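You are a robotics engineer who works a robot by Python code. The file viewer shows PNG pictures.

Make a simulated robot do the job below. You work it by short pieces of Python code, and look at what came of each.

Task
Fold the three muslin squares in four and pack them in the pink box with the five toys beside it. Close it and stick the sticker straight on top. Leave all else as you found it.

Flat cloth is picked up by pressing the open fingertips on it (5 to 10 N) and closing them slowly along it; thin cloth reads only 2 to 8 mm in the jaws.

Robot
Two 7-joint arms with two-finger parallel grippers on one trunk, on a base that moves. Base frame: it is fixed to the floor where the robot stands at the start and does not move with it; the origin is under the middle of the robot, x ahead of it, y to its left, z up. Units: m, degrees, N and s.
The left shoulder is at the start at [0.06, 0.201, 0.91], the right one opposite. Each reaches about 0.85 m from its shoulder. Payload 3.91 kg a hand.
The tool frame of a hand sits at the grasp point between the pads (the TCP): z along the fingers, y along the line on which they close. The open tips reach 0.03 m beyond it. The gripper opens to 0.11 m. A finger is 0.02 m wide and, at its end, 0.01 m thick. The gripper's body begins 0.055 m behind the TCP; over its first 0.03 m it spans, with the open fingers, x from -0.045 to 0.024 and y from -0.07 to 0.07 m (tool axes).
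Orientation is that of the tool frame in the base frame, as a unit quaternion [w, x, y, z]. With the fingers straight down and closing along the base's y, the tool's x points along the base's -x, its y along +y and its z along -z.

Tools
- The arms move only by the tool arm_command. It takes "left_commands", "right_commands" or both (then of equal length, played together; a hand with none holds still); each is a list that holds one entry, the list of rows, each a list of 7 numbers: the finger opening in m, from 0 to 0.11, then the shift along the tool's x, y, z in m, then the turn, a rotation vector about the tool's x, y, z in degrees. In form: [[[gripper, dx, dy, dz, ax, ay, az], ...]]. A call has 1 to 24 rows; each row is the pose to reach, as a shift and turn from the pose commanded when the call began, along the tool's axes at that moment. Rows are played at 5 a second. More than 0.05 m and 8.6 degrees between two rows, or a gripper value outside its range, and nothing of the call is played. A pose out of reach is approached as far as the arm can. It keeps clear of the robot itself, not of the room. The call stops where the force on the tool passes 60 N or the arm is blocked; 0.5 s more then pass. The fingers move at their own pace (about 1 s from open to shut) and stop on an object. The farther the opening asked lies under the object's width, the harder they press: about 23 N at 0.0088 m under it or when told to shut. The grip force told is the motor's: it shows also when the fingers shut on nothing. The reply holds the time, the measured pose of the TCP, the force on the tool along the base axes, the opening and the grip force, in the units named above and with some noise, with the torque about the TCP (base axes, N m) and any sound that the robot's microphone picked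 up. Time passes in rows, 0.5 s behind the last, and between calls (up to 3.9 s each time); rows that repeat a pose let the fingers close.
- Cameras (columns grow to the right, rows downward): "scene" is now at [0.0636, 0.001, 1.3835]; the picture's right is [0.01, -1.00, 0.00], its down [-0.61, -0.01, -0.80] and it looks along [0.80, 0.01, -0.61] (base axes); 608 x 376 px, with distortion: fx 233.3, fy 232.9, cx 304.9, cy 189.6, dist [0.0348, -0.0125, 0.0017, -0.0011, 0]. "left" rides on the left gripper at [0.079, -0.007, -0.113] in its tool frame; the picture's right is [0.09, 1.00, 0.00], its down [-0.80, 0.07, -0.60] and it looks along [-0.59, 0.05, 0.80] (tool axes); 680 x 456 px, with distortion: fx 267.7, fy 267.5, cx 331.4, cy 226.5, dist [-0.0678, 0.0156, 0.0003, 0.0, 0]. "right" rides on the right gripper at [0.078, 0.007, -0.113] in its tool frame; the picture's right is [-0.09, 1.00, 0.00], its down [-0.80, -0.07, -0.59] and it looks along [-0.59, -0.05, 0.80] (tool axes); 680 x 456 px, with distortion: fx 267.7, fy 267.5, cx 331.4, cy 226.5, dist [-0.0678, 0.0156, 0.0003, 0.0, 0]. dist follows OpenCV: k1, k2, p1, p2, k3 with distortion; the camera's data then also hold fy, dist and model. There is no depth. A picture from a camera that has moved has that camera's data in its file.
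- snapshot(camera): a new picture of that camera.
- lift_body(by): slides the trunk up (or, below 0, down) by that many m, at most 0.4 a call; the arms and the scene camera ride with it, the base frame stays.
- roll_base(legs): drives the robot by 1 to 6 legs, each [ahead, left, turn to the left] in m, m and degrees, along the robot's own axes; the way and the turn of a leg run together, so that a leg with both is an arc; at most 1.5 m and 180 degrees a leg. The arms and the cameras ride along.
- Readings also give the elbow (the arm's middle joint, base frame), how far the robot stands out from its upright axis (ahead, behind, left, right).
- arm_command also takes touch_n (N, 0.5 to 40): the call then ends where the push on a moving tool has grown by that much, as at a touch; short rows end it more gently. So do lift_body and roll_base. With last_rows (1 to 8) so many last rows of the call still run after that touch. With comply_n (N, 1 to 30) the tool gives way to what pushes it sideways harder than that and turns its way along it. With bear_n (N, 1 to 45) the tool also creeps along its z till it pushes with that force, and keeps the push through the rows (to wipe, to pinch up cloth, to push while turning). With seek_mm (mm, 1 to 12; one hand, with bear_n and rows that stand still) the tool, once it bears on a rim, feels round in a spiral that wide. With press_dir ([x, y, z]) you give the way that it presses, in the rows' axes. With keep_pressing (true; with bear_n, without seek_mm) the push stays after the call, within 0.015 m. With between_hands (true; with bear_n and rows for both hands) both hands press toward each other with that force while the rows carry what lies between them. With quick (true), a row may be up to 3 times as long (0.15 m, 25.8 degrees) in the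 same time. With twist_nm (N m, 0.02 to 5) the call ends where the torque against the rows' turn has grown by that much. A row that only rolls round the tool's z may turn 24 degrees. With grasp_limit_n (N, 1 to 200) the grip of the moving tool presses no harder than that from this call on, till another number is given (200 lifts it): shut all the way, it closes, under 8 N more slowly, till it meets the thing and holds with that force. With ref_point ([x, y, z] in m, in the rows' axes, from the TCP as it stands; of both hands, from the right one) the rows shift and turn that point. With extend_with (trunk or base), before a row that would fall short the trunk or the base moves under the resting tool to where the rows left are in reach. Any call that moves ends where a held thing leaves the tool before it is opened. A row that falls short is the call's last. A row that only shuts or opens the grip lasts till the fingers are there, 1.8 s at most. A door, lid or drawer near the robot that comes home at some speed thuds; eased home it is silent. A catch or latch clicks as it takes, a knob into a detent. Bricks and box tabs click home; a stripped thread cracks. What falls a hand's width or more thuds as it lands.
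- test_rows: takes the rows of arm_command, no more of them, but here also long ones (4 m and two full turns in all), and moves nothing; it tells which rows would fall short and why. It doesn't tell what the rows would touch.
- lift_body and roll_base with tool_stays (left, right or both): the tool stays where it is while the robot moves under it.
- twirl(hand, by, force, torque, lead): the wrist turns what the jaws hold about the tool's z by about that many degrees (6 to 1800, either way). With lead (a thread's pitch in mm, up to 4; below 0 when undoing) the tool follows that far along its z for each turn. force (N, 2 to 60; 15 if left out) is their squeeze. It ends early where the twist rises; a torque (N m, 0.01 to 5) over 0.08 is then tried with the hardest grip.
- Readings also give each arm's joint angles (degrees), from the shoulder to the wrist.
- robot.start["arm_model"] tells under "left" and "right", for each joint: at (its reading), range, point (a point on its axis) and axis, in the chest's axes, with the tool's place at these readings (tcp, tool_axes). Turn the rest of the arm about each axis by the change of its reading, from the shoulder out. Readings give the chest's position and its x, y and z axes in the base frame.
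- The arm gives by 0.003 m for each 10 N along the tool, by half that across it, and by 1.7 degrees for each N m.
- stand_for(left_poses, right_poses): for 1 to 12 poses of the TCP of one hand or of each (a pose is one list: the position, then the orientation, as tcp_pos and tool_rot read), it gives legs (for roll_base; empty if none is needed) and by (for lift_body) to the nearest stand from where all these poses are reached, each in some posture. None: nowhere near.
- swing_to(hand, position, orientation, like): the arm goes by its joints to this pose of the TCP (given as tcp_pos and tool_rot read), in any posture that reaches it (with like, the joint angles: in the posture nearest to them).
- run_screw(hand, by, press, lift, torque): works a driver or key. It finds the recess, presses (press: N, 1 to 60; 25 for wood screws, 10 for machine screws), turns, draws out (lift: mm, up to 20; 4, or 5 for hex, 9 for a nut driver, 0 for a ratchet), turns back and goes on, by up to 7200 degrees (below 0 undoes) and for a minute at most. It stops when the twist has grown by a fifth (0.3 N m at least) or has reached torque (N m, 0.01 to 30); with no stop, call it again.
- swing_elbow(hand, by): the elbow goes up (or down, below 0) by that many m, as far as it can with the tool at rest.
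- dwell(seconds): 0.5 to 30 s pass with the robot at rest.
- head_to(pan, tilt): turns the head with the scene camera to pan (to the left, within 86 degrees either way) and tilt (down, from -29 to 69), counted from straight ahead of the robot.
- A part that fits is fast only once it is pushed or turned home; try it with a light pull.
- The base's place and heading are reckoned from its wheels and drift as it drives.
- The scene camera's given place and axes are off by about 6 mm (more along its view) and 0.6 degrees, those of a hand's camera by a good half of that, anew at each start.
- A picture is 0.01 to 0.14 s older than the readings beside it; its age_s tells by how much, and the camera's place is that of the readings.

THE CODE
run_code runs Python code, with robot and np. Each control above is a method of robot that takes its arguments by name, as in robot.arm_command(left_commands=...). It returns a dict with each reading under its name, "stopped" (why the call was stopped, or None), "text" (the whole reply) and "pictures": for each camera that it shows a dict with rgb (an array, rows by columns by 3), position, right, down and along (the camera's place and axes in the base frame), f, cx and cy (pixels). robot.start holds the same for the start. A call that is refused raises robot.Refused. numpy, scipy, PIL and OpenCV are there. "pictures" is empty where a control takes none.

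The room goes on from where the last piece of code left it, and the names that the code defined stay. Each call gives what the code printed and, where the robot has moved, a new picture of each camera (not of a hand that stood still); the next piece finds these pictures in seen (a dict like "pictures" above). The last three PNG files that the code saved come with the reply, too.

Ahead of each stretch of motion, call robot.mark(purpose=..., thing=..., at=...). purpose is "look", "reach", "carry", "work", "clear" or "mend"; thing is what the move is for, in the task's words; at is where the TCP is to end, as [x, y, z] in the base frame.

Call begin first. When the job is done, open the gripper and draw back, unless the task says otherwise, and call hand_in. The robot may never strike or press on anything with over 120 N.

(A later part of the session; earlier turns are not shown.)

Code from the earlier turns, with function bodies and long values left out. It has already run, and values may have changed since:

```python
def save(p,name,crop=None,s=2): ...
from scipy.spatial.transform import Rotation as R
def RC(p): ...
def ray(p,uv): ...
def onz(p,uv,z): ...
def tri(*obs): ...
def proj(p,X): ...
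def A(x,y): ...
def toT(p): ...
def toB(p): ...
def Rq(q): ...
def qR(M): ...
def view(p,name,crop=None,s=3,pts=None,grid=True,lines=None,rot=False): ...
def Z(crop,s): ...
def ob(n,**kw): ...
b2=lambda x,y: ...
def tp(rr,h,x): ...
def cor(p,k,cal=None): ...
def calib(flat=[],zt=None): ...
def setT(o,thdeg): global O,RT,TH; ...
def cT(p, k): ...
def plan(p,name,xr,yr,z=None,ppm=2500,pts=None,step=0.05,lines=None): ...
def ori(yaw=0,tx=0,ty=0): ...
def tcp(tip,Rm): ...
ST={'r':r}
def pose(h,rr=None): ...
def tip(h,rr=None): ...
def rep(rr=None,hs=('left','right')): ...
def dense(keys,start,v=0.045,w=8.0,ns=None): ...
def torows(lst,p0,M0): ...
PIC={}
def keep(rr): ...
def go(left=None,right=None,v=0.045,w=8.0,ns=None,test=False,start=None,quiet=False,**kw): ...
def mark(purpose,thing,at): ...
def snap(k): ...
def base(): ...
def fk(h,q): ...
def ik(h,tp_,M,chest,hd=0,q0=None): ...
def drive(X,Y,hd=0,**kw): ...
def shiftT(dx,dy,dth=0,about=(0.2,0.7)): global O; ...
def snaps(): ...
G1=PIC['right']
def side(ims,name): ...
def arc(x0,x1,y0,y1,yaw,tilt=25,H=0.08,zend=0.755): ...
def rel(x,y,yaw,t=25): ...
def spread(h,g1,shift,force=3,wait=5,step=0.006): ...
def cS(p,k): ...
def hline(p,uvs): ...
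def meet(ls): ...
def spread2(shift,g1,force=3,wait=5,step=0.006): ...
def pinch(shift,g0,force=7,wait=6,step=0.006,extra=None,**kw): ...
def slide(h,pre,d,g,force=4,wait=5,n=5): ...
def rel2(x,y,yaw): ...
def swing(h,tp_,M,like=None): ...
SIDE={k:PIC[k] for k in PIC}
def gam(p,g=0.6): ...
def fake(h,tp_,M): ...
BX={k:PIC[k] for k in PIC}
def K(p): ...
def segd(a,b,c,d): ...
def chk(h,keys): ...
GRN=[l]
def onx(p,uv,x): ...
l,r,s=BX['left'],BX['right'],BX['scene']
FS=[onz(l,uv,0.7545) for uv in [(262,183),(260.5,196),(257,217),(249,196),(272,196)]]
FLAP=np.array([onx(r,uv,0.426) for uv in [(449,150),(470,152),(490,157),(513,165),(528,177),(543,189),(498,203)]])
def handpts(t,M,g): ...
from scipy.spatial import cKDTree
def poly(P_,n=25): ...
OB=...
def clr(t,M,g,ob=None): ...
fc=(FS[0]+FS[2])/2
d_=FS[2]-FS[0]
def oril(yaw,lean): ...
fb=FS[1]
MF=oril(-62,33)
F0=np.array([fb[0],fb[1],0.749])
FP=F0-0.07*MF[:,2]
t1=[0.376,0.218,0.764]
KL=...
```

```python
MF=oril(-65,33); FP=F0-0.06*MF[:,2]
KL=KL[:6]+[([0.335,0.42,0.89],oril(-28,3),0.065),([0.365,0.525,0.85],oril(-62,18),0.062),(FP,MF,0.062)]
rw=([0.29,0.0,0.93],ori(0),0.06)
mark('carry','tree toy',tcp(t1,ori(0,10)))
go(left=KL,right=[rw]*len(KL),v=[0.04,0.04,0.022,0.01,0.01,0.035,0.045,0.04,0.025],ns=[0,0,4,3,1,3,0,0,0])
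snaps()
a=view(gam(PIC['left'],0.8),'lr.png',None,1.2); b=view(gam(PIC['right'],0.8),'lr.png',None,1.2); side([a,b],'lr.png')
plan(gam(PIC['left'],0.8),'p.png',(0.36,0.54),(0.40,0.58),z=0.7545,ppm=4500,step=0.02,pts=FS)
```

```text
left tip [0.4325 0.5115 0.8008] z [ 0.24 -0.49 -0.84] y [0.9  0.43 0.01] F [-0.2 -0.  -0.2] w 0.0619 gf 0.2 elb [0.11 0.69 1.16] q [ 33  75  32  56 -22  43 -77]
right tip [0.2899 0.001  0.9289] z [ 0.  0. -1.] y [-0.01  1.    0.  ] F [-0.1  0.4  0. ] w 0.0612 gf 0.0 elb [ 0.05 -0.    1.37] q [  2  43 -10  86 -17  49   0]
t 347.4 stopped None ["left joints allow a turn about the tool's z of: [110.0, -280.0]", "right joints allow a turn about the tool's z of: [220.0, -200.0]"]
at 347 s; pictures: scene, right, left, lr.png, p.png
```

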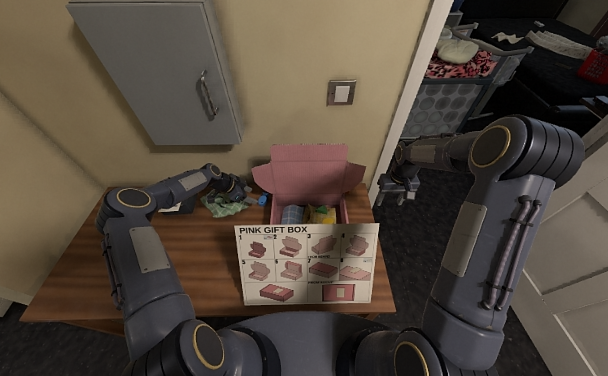

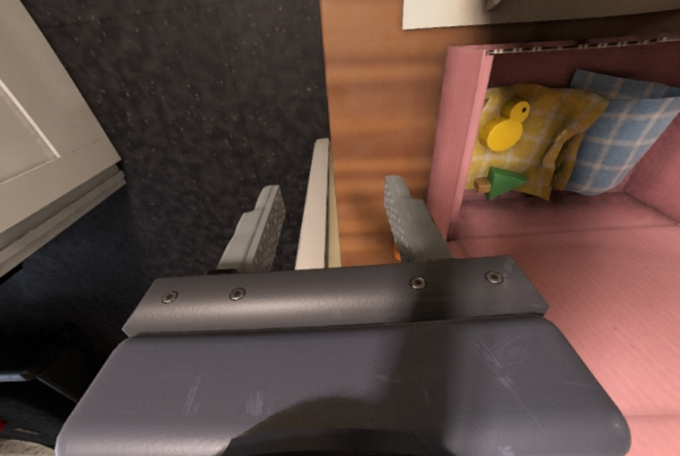

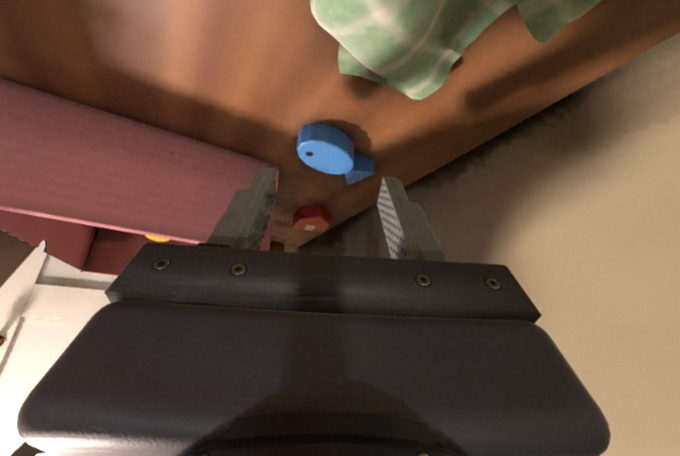

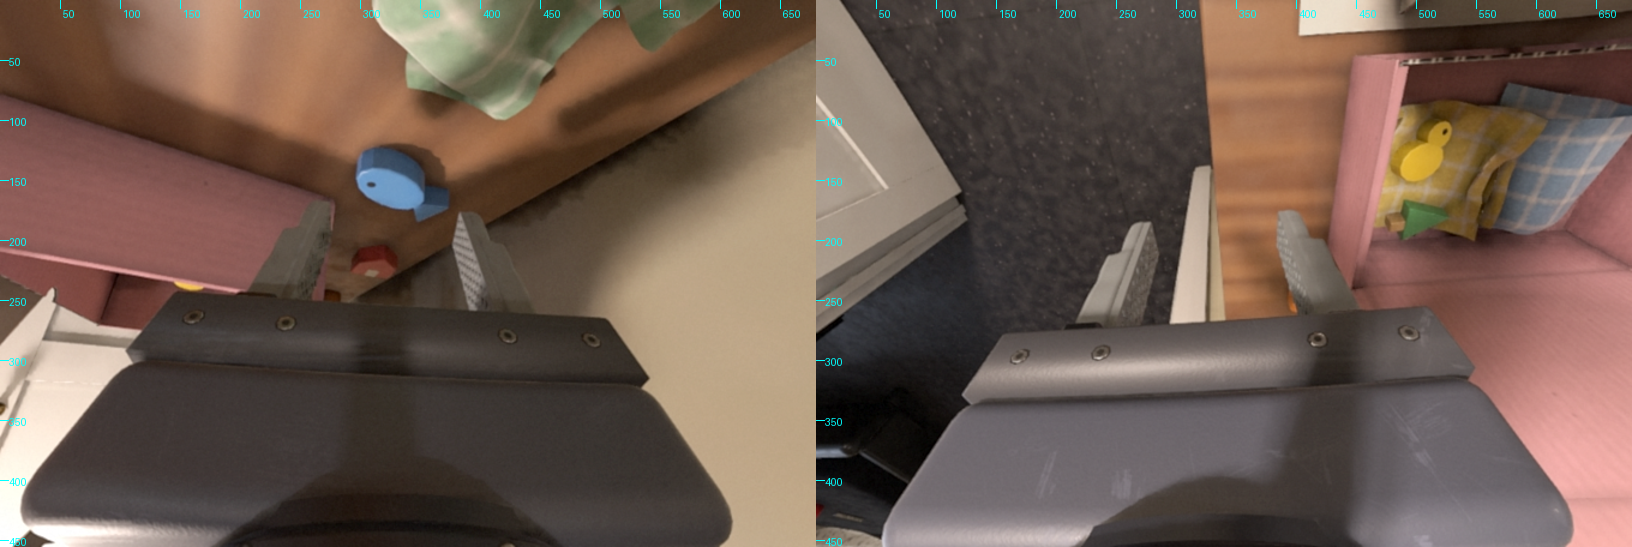

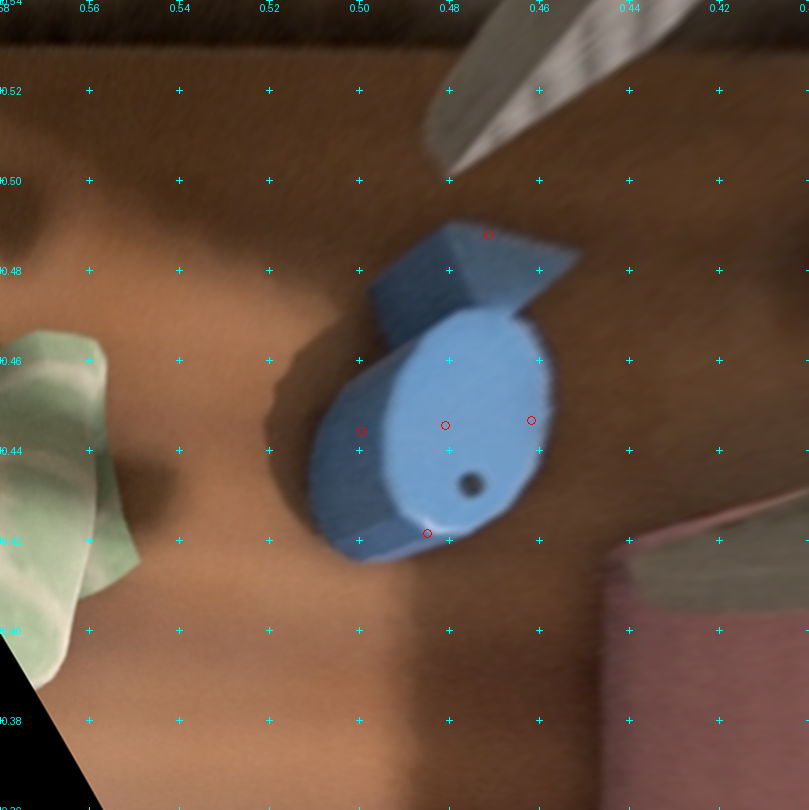

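```python
REDP=PIC['left']; print('red',[onz(REDP,(311,220),z).round(3) for z in (0.755,0.76,0.765)])
F0=np.array([0.446,0.4795,0.7495])
mark('reach','fish toy',tcp(F0,MF))
go(left=[(F0-0.02*MF[:,2],MF,0.064),(F0,MF,0.062),(F0,MF,0.025),(F0,MF,0.025)],v=[0.02,0.01,0.01,0.01],ns=[0,0,3,2])
w_=ST['r']['left_grip_width']
if 0.03<w_<0.056:
    f1_=[0.312,0.256,0.774]; M1=oril(-65,20)
    mark('carry','fish toy',tcp(f1_,M1))
    go(left=[([0.42,0.505,0.80],oril(-65,30),0.025),([0.345,0.47,0.865],oril(-65,22),0.025),([0.318,0.30,0.87],M1,0.025),([0.312,0.26,0.82],M1,0.025),(f1_,M1,0.025)],v=[0.025,0.04,0.045,0.03,0.015])
snaps()
a=view(gam(PIC['left'],0.8),'lr.png',None,1.2); b=view(gam(PIC['right'],0.8),'lr.png',(340,0,680,300),1.8); side([a,b],'lr.png')
```

```text
red [array([0.493, 0.352, 0.755]), array([0.488, 0.363, 0.76 ]), array([0.483, 0.375, 0.765])]
left tip [0.4456 0.4789 0.7491] z [ 0.22 -0.5  -0.84] y [ 0.91  0.42 -0.  ] F [ 0.3 -0.3  0.2] w 0.042 gf 22.9 elb [0.13 0.65 1.12] q [ 29  85  31  47 -23  43 -78]
t 350.2 stopped None ["left joints allow a turn about the tool's z of: [100.0, -280.0]"]
left tip [0.3127 0.2555 0.7745] z [ 0.15 -0.31 -0.94] y [0.9  0.43 0.  ] F [-0.  -0.1 -0.4] w 0.042 gf 22.2 elb [0.16 0.48 1.24] q [ -8  74   6  81 -31  19 -27]
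t 355.0 stopped None ["left joints allow a turn about the tool's z of: [170.0, -270.0]"]
at 355 s; pictures: scene, left, lr.png
```

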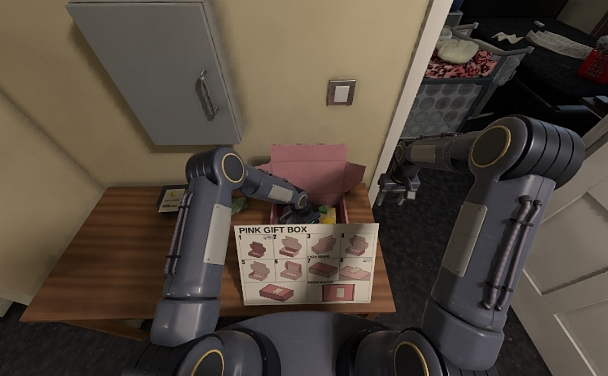

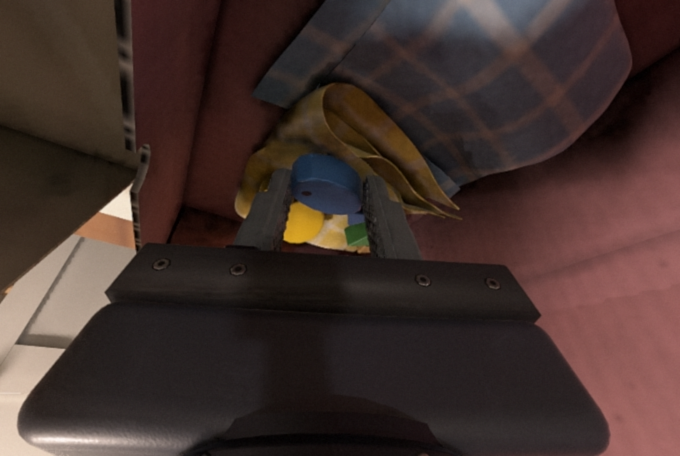

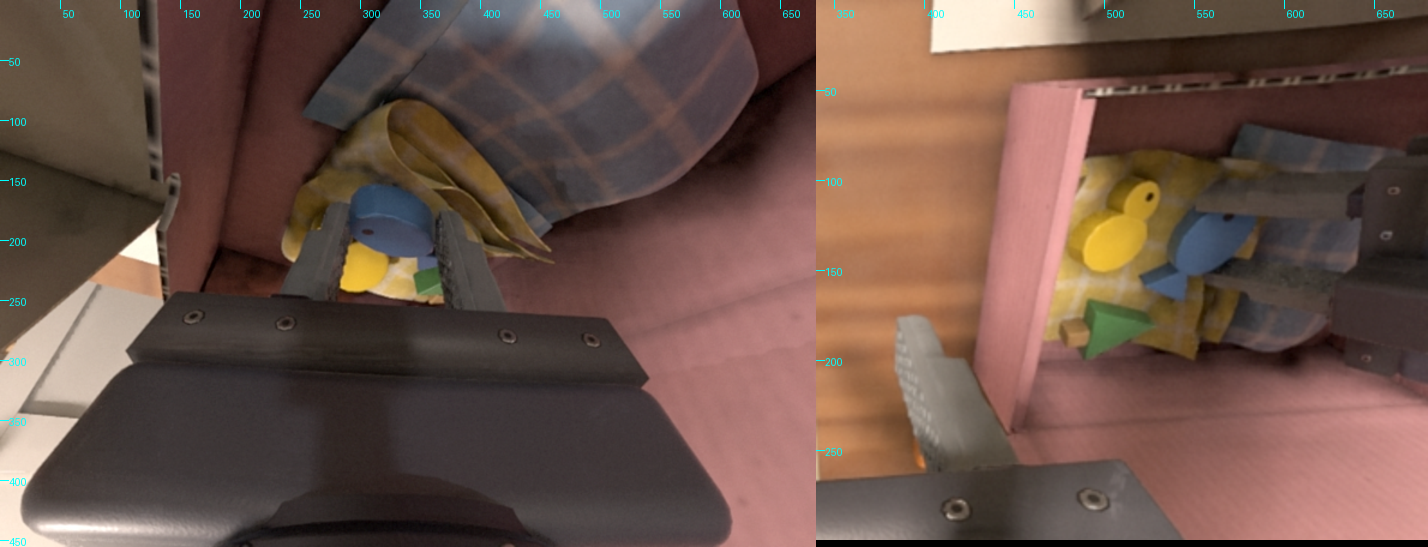

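```python
a=plan(gam(GRN[0],0.8),None,(0.33,0.57),(0.51,0.79),z=0.752,ppm=2800,step=0.02)
b=plan(gam(GRN[1],0.8),None,(0.33,0.57),(0.51,0.79),z=0.752,ppm=2800,step=0.02)
side([a,b],'p.png')
a=plan(gam(BX['right'],0.8),None,(0.33,0.57),(0.51,0.79),z=0.752,ppm=2800,step=0.02)
b=plan(gam(G1,0.8),None,(0.33,0.57),(0.51,0.79),z=0.752,ppm=2800,step=0.02)
side([a,b],'p2.png')
a=view(gam(GRN[1],0.8),'lr.png',(345,135,525,265),4.5); b=view(gam(GRN[0],0.8),'lr.png',(270,160,450,290),4.5); side([a,b],'lr.png')
```

```text
at 355 s; pictures: p.png, p2.png, lr.png
```

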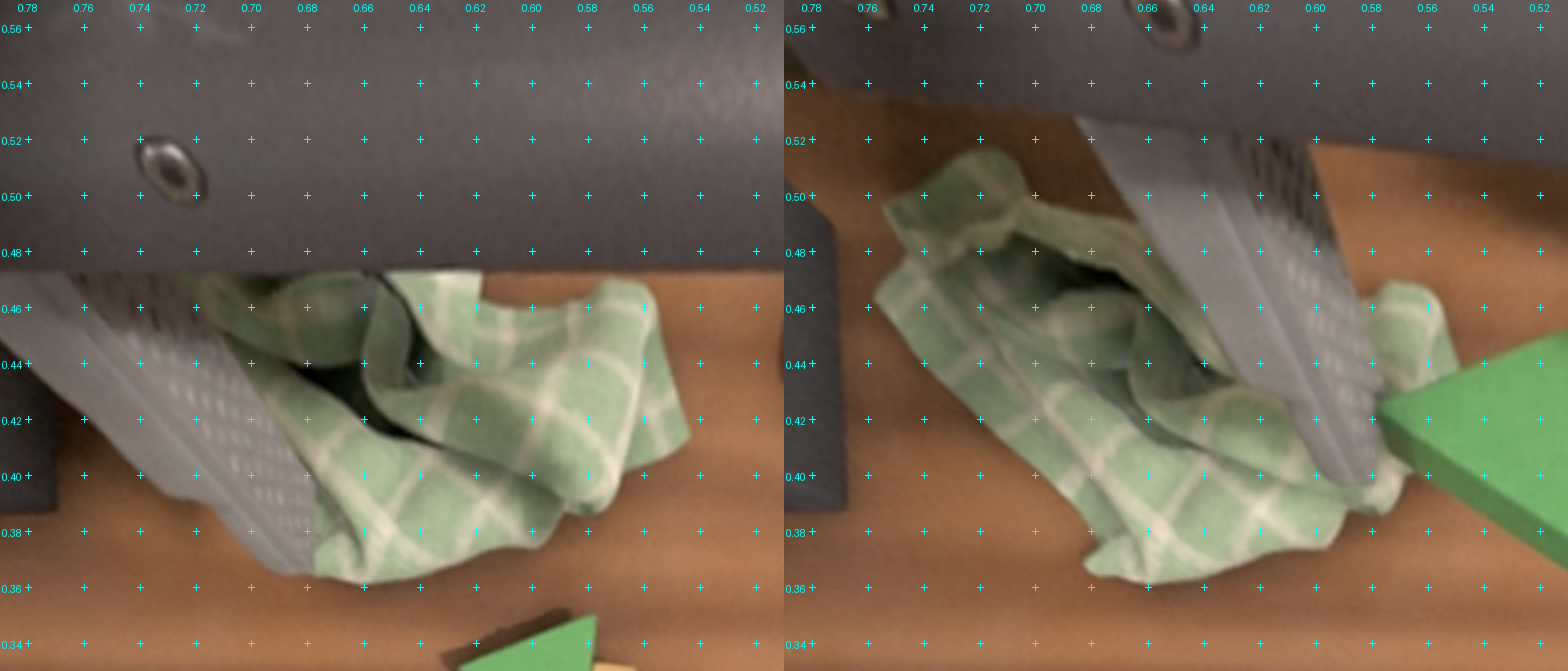

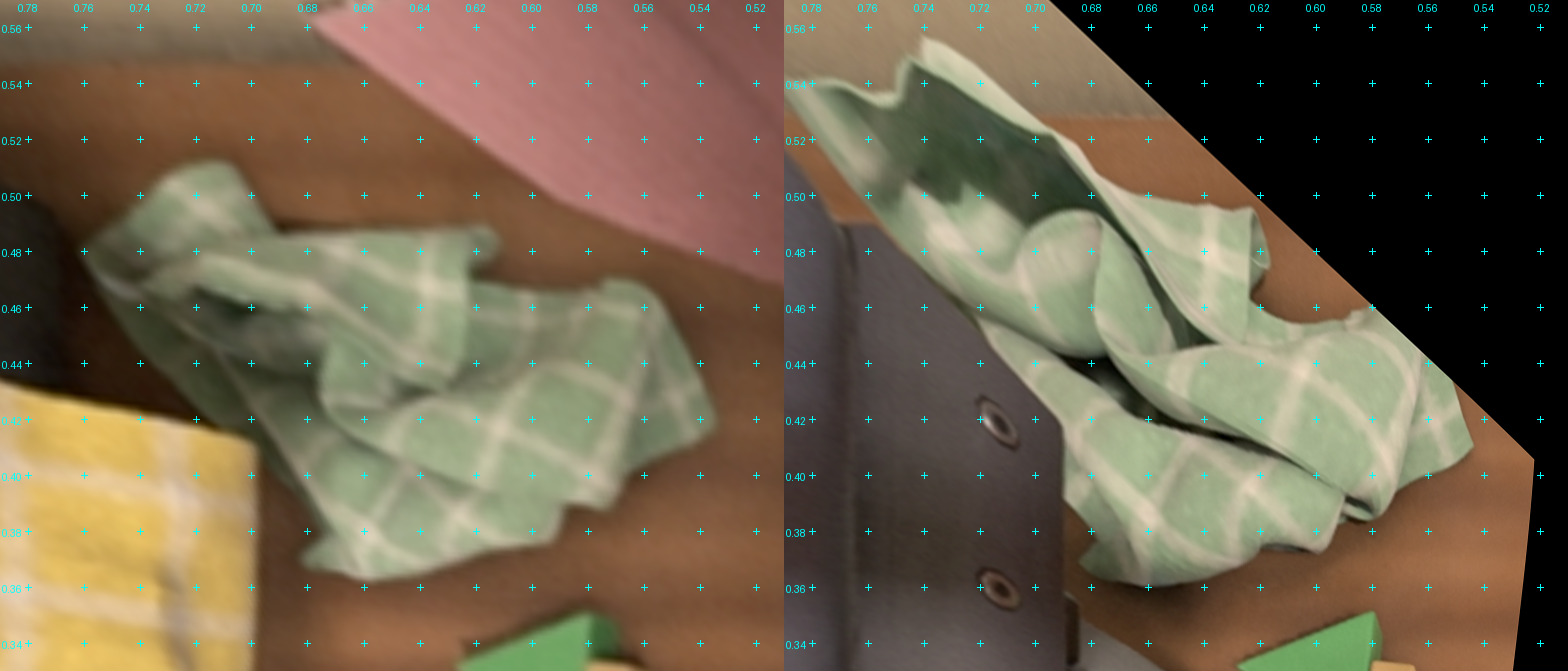

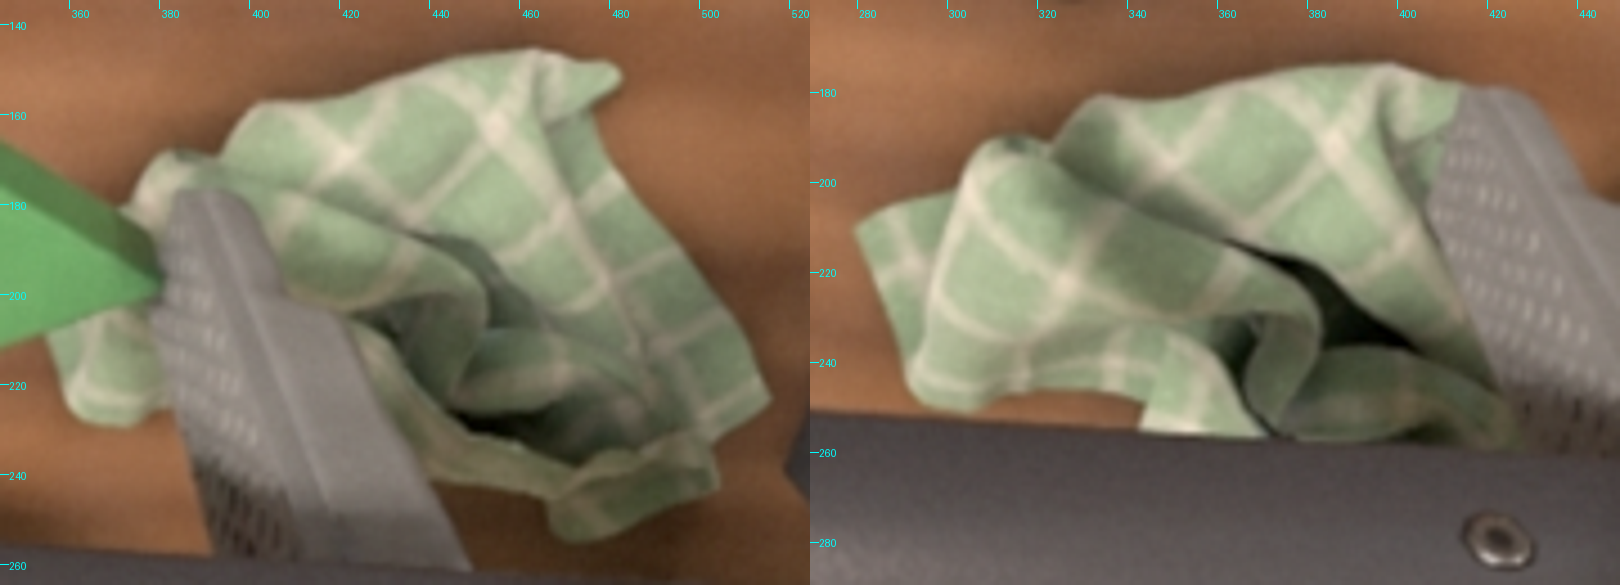

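```python
print('A',tri((REDP,(338.5,72.5)),(GRN[0],(279.5,210.5)),(BX['right'],(495.5,130))))
OB['cab']=np.vstack([poly([[.474,.52,1.05],[.474,.82,1.05],[.56,.82,1.05],[.56,.52,1.05]]),poly([[.474,.52,1.05],[.474,.82,1.05],[.474,.82,1.3],[.474,.52,1.3]])])
for yw_ in (-20,-35,-50,-70):
    t=[0.418,0.553,0.742]; print(yw_,clr(t,ori(yw_),0.03)); chk('left',[(t,ori(yw_),0)])
view(gam(REDP,0.8),'l.png',(300,0,520,110),6)
```

```text
A (array([0.4217, 0.5404, 0.7417]), [0.0021, 0.0014, 0.0022])
-20 ({'flap': 0.002, 'wall': 0.047, 'lid': 0.053, 'cab': 0.03}, 0.742, 0.489)
[0.418 0.553 0.742] [ 12.  82.  -0.  42. -24.  54. -16.] err 0.0 elb [0.17 0.57 1.16] card-forearm 0.136
-35 ({'flap': 0.002, 'wall': 0.043, 'lid': 0.05, 'cab': 0.03}, 0.742, 0.5)
[0.418 0.553 0.742] [ 12.  82.  -0.  42. -24.  54. -31.] err 0.0 elb [0.17 0.57 1.16] card-forearm 0.136
-50 ({'flap': 0.01, 'wall': 0.047, 'lid': 0.062, 'cab': 0.031}, 0.742, 0.506)
[0.418 0.553 0.742] [ 12.  82.  -0.  42. -24.  54. -46.] err 0.0 elb [0.17 0.57 1.16] card-forearm 0.136
-70 ({'flap': 0.018, 'wall': 0.06, 'lid': 0.084, 'cab': 0.03}, 0.742, 0.505)
[0.418 0.553 0.742] [ 12.  82.  -0.  42. -24.  54. -66.] err 0.0 elb [0.17 0.57 1.16] card-forearm 0.136
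at 355 s; pictures: l.png
```

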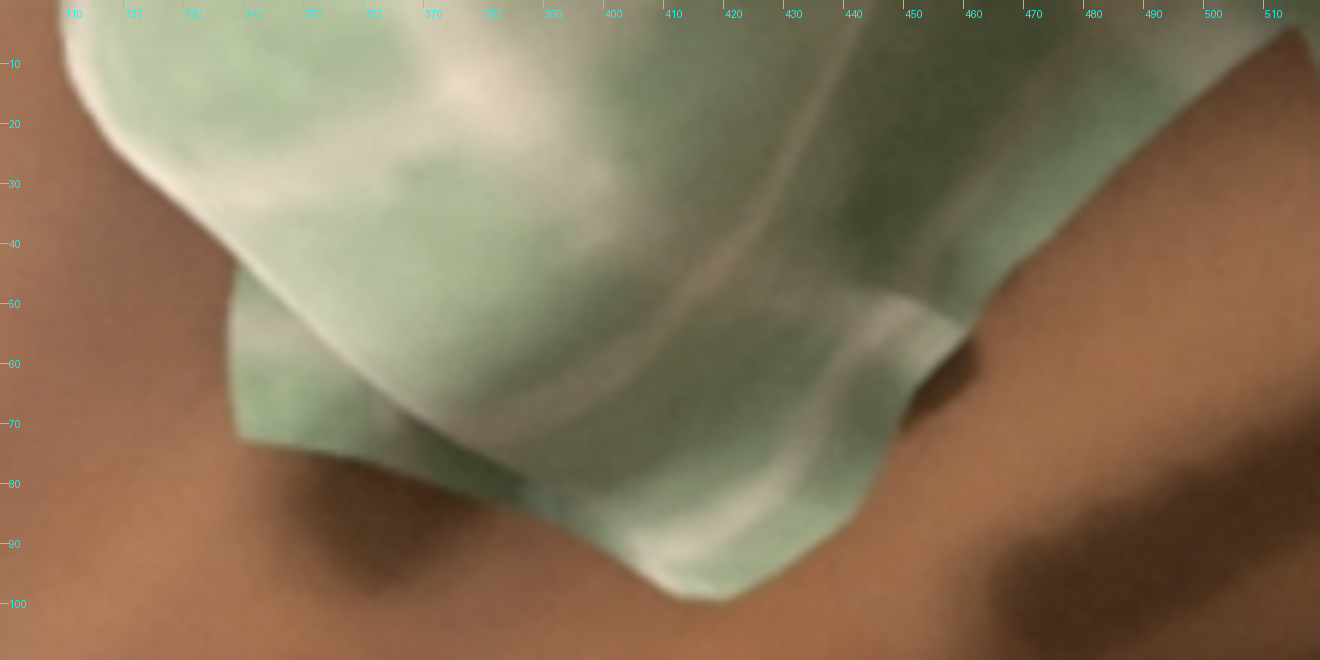

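```python
f2_=[0.312,0.256,0.768]
mark('clear','fish toy',[0.315,0.30,0.9])
go(left=[(f2_,M1,0.025),(f2_,M1,0.054),(f2_,M1,0.055),([0.312,0.27,0.86],oril(-62,10),0.055),([0.345,0.45,0.88],ori(-50),0.04),([0.40,0.552,0.84],ori(-45),0.03),([0.418,0.55,0.80],ori(-45),0.028)],v=[0.01,0.01,0.01,0.035,0.045,0.04,0.025],ns=[1,3,1,3,0,0,0])
snaps(); GRN.append(PIC['left'])
a=view(gam(PIC['left'],0.8),'lr.png',(200,20,560,280),2.6); b=view(gam(PIC['right'],0.8),'lr.png',(400,0,680,260),2.6); side([a,b],'lr.png')
plan(gam(PIC['left'],0.8),'p.png',(0.36,0.50),(0.50,0.66),z=0.746,ppm=6000,step=0.01)
```

```text
left tip [0.4183 0.5513 0.7996] z [-0.  0. -1.] y [ 0.71  0.71 -0.  ] F [0.1 0.4 0.4] w 0.029 gf 0.0 elb [0.16 0.57 1.21] q [ 10  74   0  48 -24  56 -40]
t 359.3 stopped None ["left joints allow a turn about the tool's z of: [140.0, -240.0]"]
at 359 s; pictures: scene, left, lr.png, p.png
```

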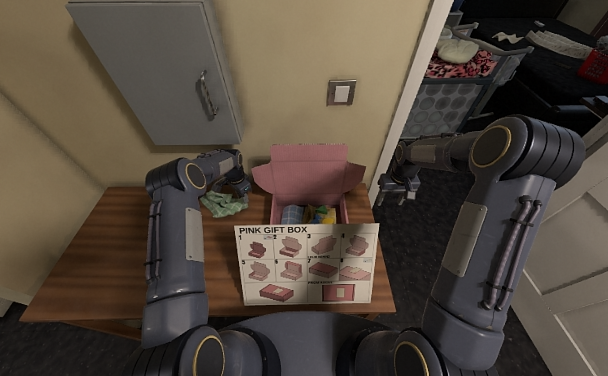

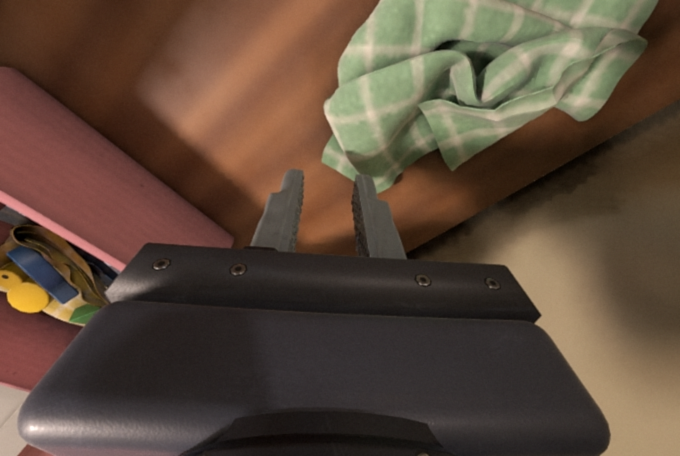

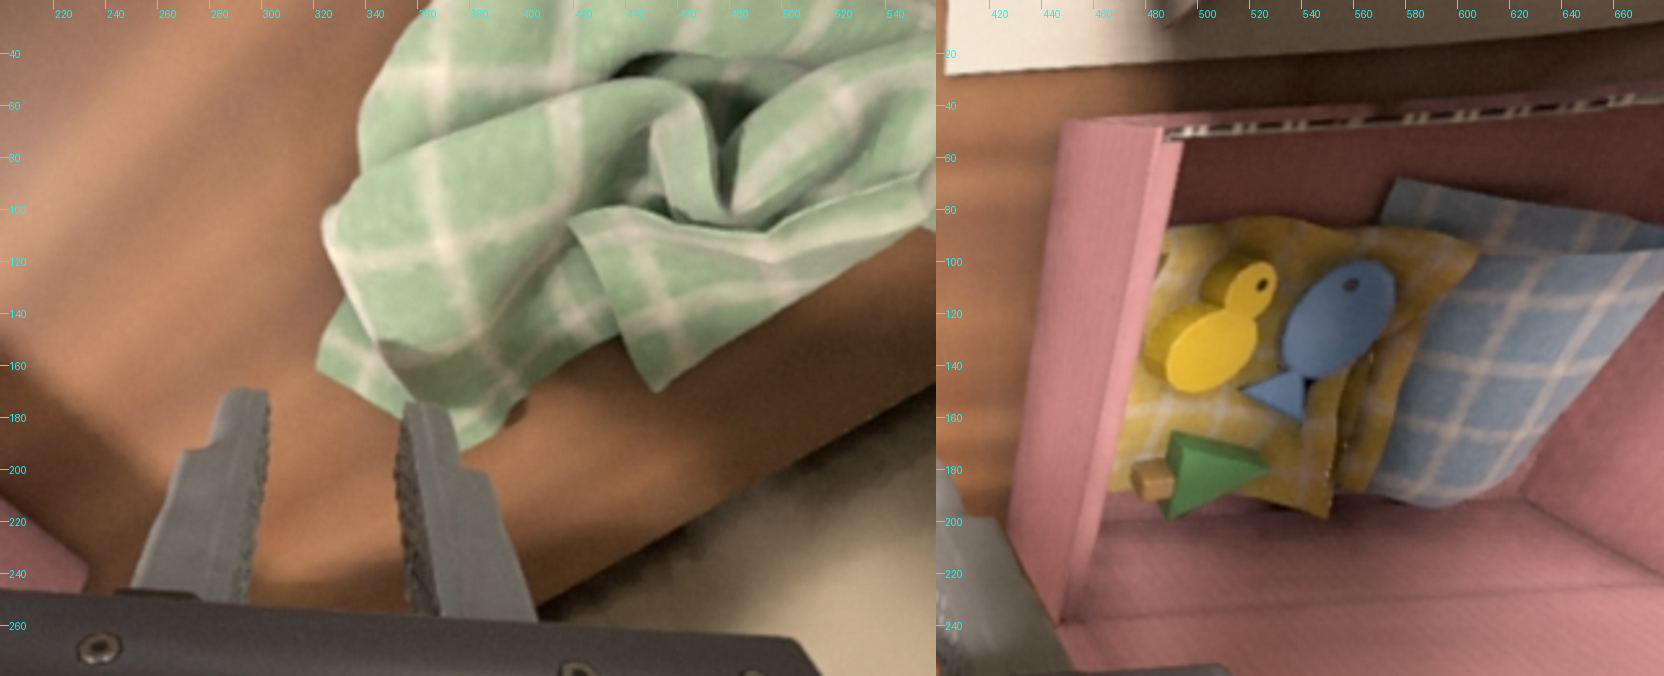

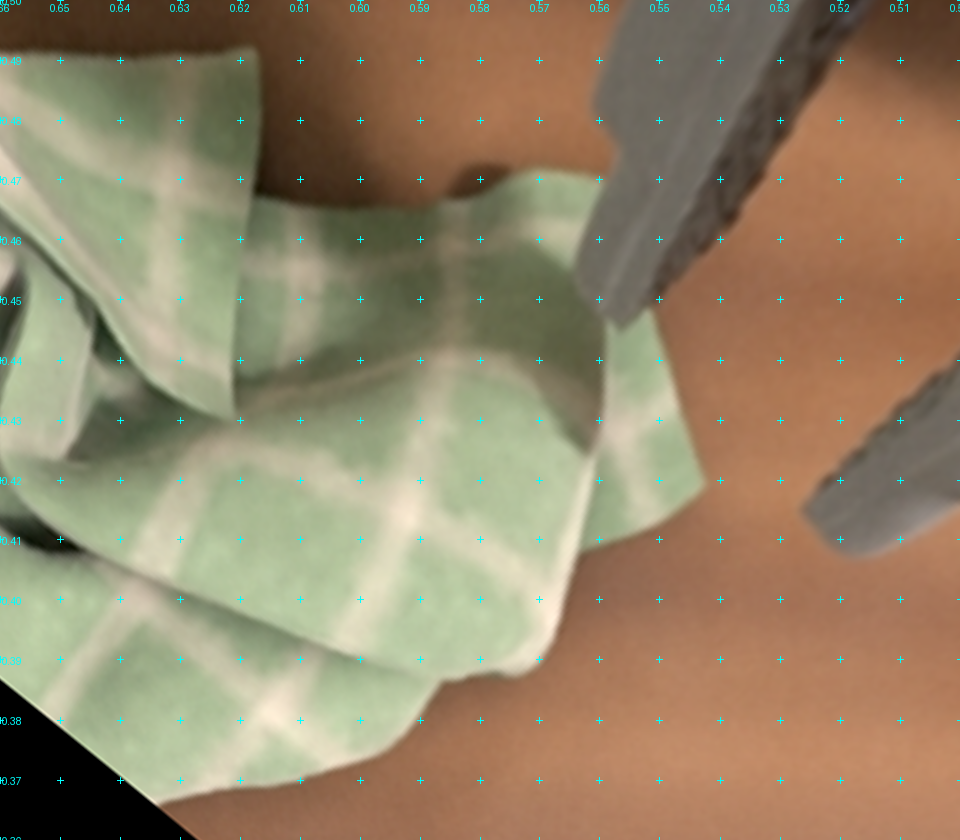

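```python
VW=[GRN[2],GRN[0],G1,BX['right']]
ims=[]
for p in VW:
    c=proj(p,[0.44,0.625,0.765])[0]; d=np.linalg.norm(p['position']-[0.44,0.625,0.765]); hw=int(0.065*267/d)
    print(p['position'].round(3),c.round(),d.round(3))
    im=view(gam(p,0.85),'lr.png',(int(c[0]-hw),int(c[1]-hw),int(c[0]+hw),int(c[1]+hw)),760/(2*hw)); ims.append(im)
side(ims[:2],'lr.png'); side(ims[2:],'lr2.png')
```

```text
[0.361 0.601 0.942] [438. 119.] 0.195
[0.254 0.586 0.991] [353. 242.] 0.296
[0.268 0.55  0.893] [ 66. 222.] 0.227
[0.242 0.231 1.278] [542. 139.] 0.676
at 359 s; pictures: lr.png, lr2.png
```

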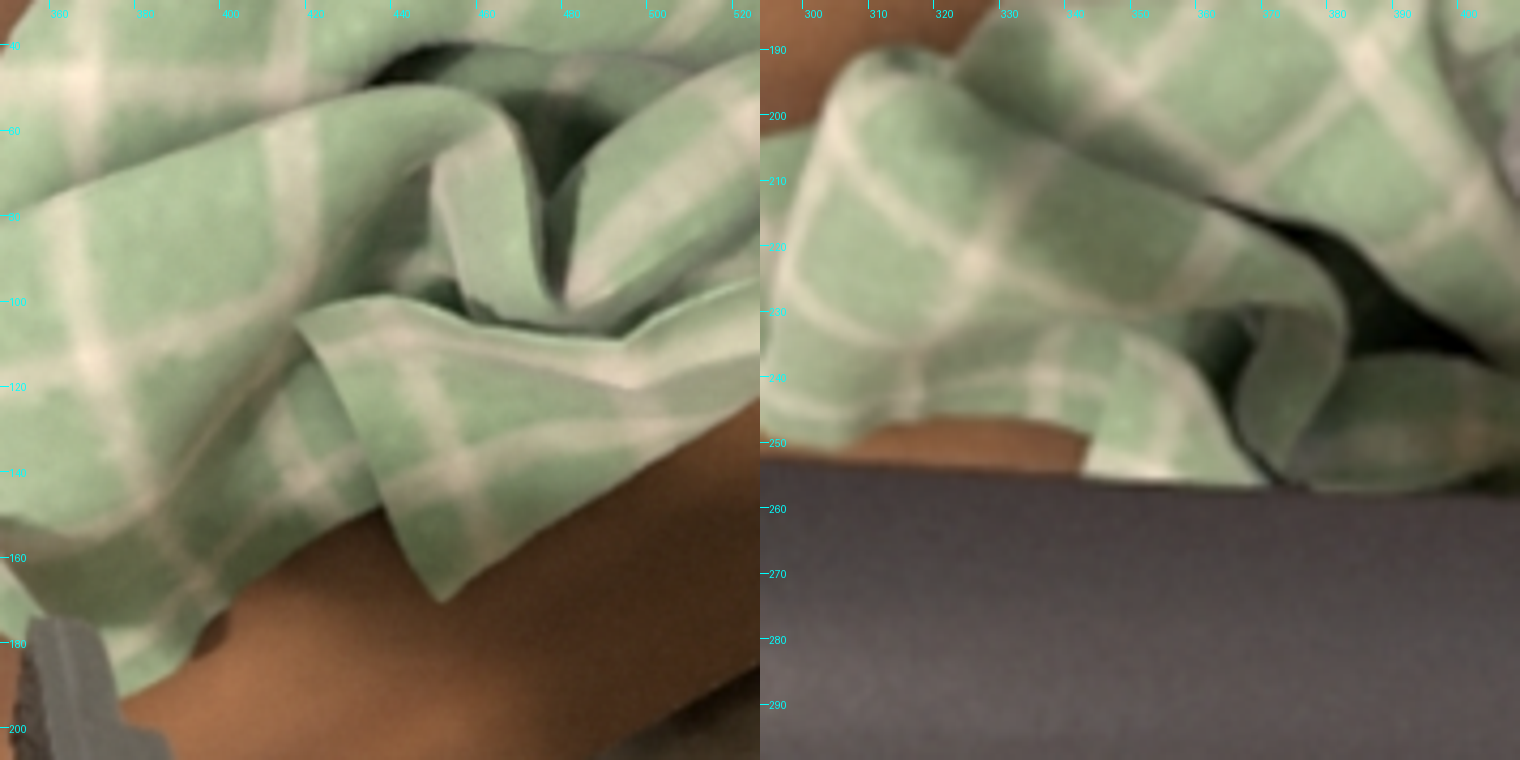

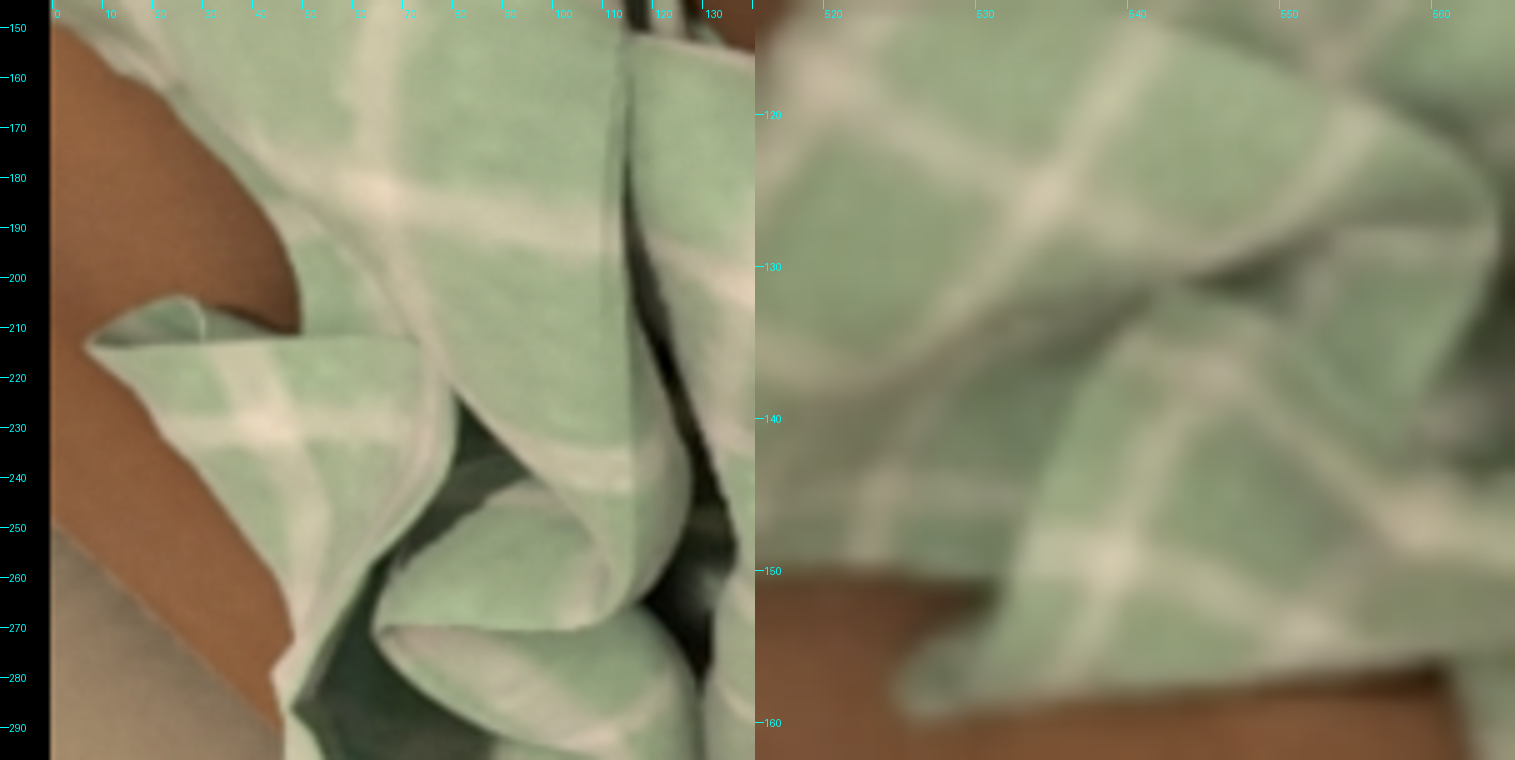

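```python
g2,g0,br=GRN[2],GRN[0],BX['right']
print('x1',tri((g2,(442,108)),(br,(545.5,136.5))),tri((g2,(442,108)),(g0,(351,236))))
print('x2',tri((g2,(455,139)),(br,(539,150))),tri((g2,(455,139)),(G1,(43,229))))
print('C',tri((g2,(418,104)),(br,(540.5,131.5))),tri((g2,(418,104)),(G1,(73,213))))
print('fold',tri((g2,(452,170)),(G1,(7,213.5))),tri((g2,(452,170)),(br,(526,159))))
print('x3',tri((g2,(498,120)),(br,(558,146))))
print('roll x',tri((g2,(371,116)),(br,(517.5,118)),(g0,(324,222))) ,tri((g2,(415,97)),(br,(535,125))))
print('low x',tri((g2,(421,142)),(br,(524,145))))
print('A',tri((g2,(321.5,161.5)),(REDP,(338.5,72.5)),(g0,(279.5,210.5))))
plan(gam(br,0.8),'p.png',(0.36,0.52),(0.53,0.77),z=0.765,ppm=5000,step=0.01)
```

```text
x1 (array([0.4353, 0.6302, 0.7662]), [0.0005, 0.0005]) (array([0.4371, 0.6271, 0.7596]), [0.0041, 0.0041])
x2 (array([0.463 , 0.6289, 0.7616]), [0.002, 0.002]) (array([0.4583, 0.628 , 0.766 ]), [0.0003, 0.0003])
C (array([0.4257, 0.62  , 0.7616]), [0.001, 0.001]) (array([0.4221, 0.6175, 0.771 ]), [0.0017, 0.0017])
fold (array([0.4809, 0.6172, 0.761 ]), [0.0007, 0.0007]) (array([0.4888, 0.6175, 0.7495]), [0.0002, 0.0002])
x3 (array([0.4515, 0.6489, 0.7851]), [0.0018, 0.0018])
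roll x (array([0.4156, 0.5887, 0.7442]), [0.0032, 0.0147, 0.0129]) (array([0.4244, 0.6233, 0.7372]), [0.0032, 0.0032])
low x (array([0.4598, 0.6103, 0.7393]), [0.0012, 0.0012])
A (array([0.4187, 0.5425, 0.7457]), [0.0006, 0.0005, 0.0001])
at 359 s; pictures: p.png
```

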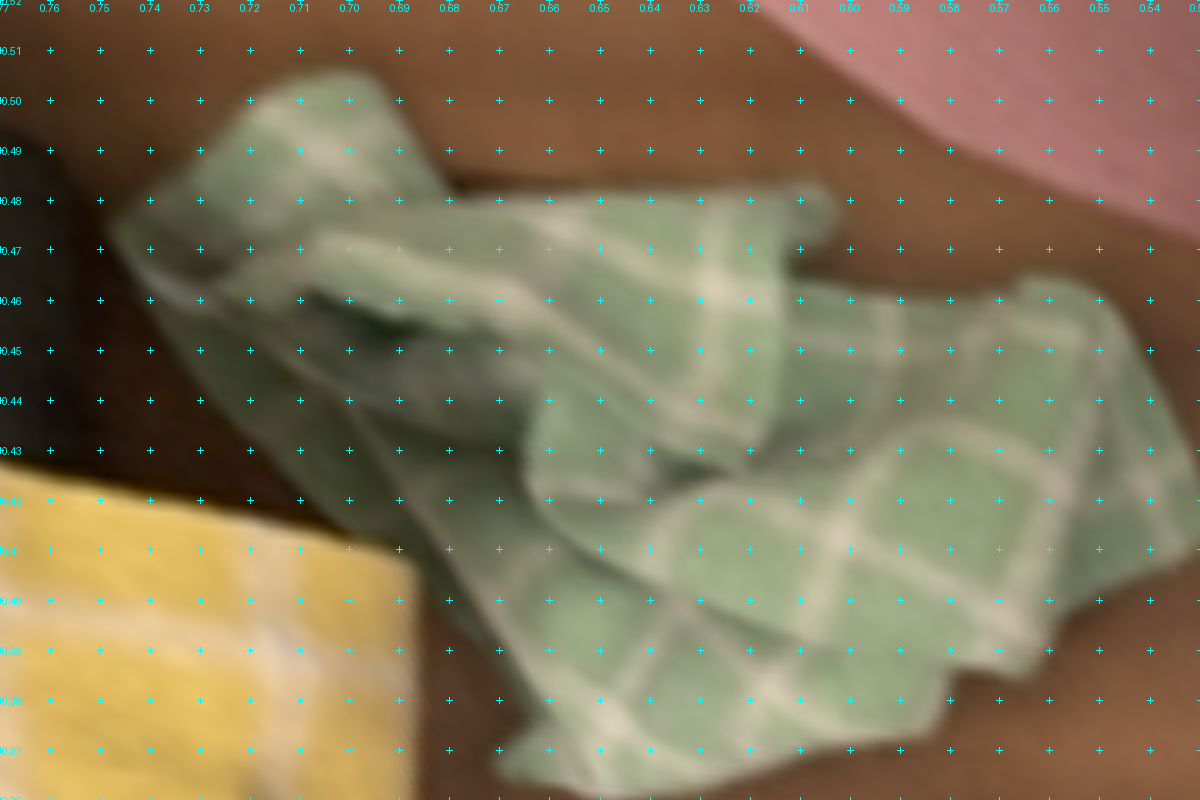

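```python
Ac=np.array([0.4187,0.5425,0]); MA=ori(-55); u=MA[:,1]*np.sign(MA[1,1]); v_=np.array([-u[1],u[0],0]); g0=0.028
cA=Ac+(0.0175-g0/2)*u+0.002*v_
print(cA,clr(cA+[0,0,0.742],MA,g0))
mark('reach','green muslin square',cA+[0,0,0.772])
go(left=[(cA-0.007*u+[0,0,0.772],MA,g0),(cA-0.002*u+[0,0,0.752],MA,g0),(cA+[0,0,0.7435],MA,g0)],v=[0.015,0.01,0.006])
snaps(); a=view(gam(PIC['left'],0.8),'lr.png',(240,80,460,270),3.5)
pinch({'left':[0,0,0]},g0,7,wait=5,step=0.004,extra={'left':u*g0/2})
snaps(); b=view(gam(PIC['left'],0.8),'lr.png',(240,80,460,270),3.5); side([a,b],'lr.png')
```

```text
[0.4204 0.5461 0.    ] ({'flap': 0.006, 'wall': 0.043, 'lid': 0.062, 'cab': 0.03}, 0.742, 0.509)
left tip [0.4211 0.5456 0.7441] z [ 0.  0. -1.] y [0.82 0.57 0.  ] F [ 0.1 -0.   0.6] w 0.029 gf 0.0 elb [0.16 0.57 1.16] q [ 12  82   1  42 -26  54 -50]
t 361.2 stopped None ["left joints allow a turn about the tool's z of: [130.0, -240.0]"]
left tip [0.4333 0.553  0.7419] z [ 0.  0. -1.] y [0.82 0.57 0.  ] F [-0.8 -0.3  6.1] w 0.0 gf 17.4 elb [0.17 0.57 1.14] q [ 12  85   2  35 -25  58 -52]
t 363.7 stopped None ["left joints allow a turn about the tool's z of: [120.0, -240.0]"]
at 364 s; pictures: scene, left, lr.png
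```

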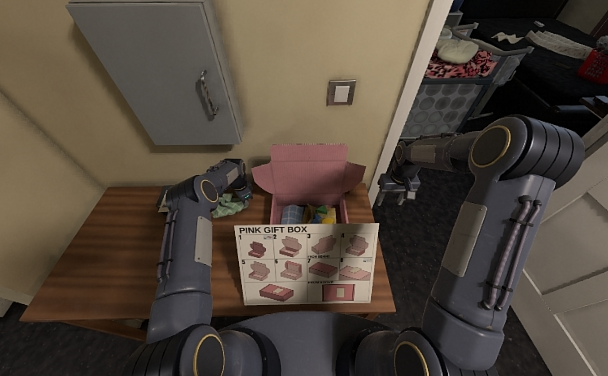

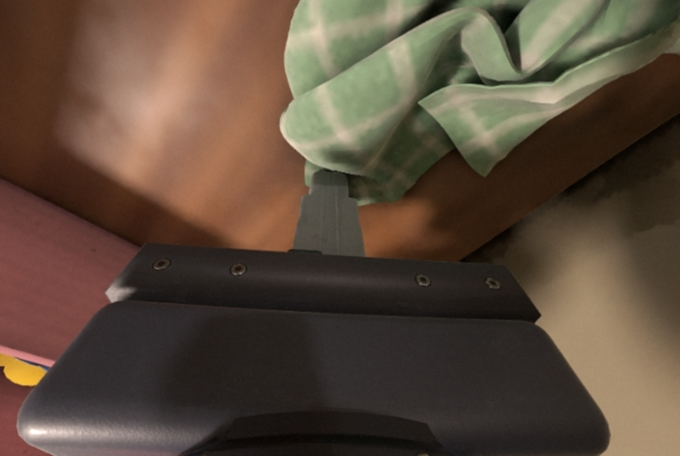

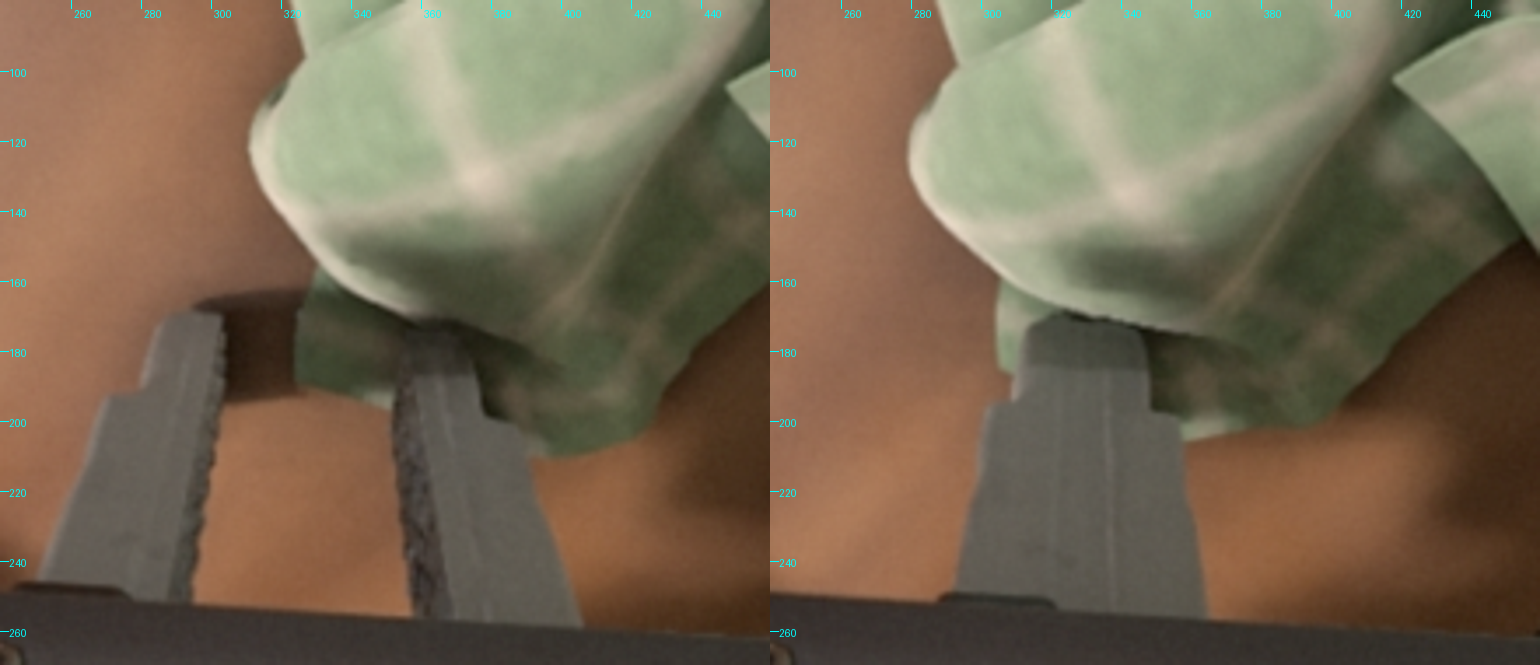

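```python
dv=np.array([-0.036,-0.016,0]); print([clr(tip('left')+dv*k,MA,0.0) for k in (0.5,1)])
mark('mend','green muslin square',tip('left')+dv+[0,0,.03])
slide('left',[0,0,0],dv,0.0,force=5,wait=1,n=6)
snaps(); view(gam(PIC['left'],0.8),'lr.png',(220,0,620,270),3.5)
plan(gam(PIC['left'],0.8),'p.png',(0.34,0.50),(0.49,0.66),z=0.744,ppm=6000,step=0.01)
```

```text
[({'flap': 0.009, 'wall': 0.041, 'lid': 0.064, 'cab': 0.032}, 0.742, 0.504), ({'flap': 0.011, 'wall': 0.033, 'lid': 0.067, 'cab': 0.043}, 0.742, 0.486)]
left tip [0.3984 0.5376 0.7419] z [ 0.01  0.   -1.  ] y [0.82 0.57 0.01] F [1.3 0.6 5.3] w 0.0 gf 17.7 elb [0.16 0.57 1.18] q [ 11  78   0  52 -27  48 -47]
t 365.6 stopped None ["left joints allow a turn about the tool's z of: [140.0, -250.0]"]
at 366 s; pictures: scene, left, lr.png, p.png
```

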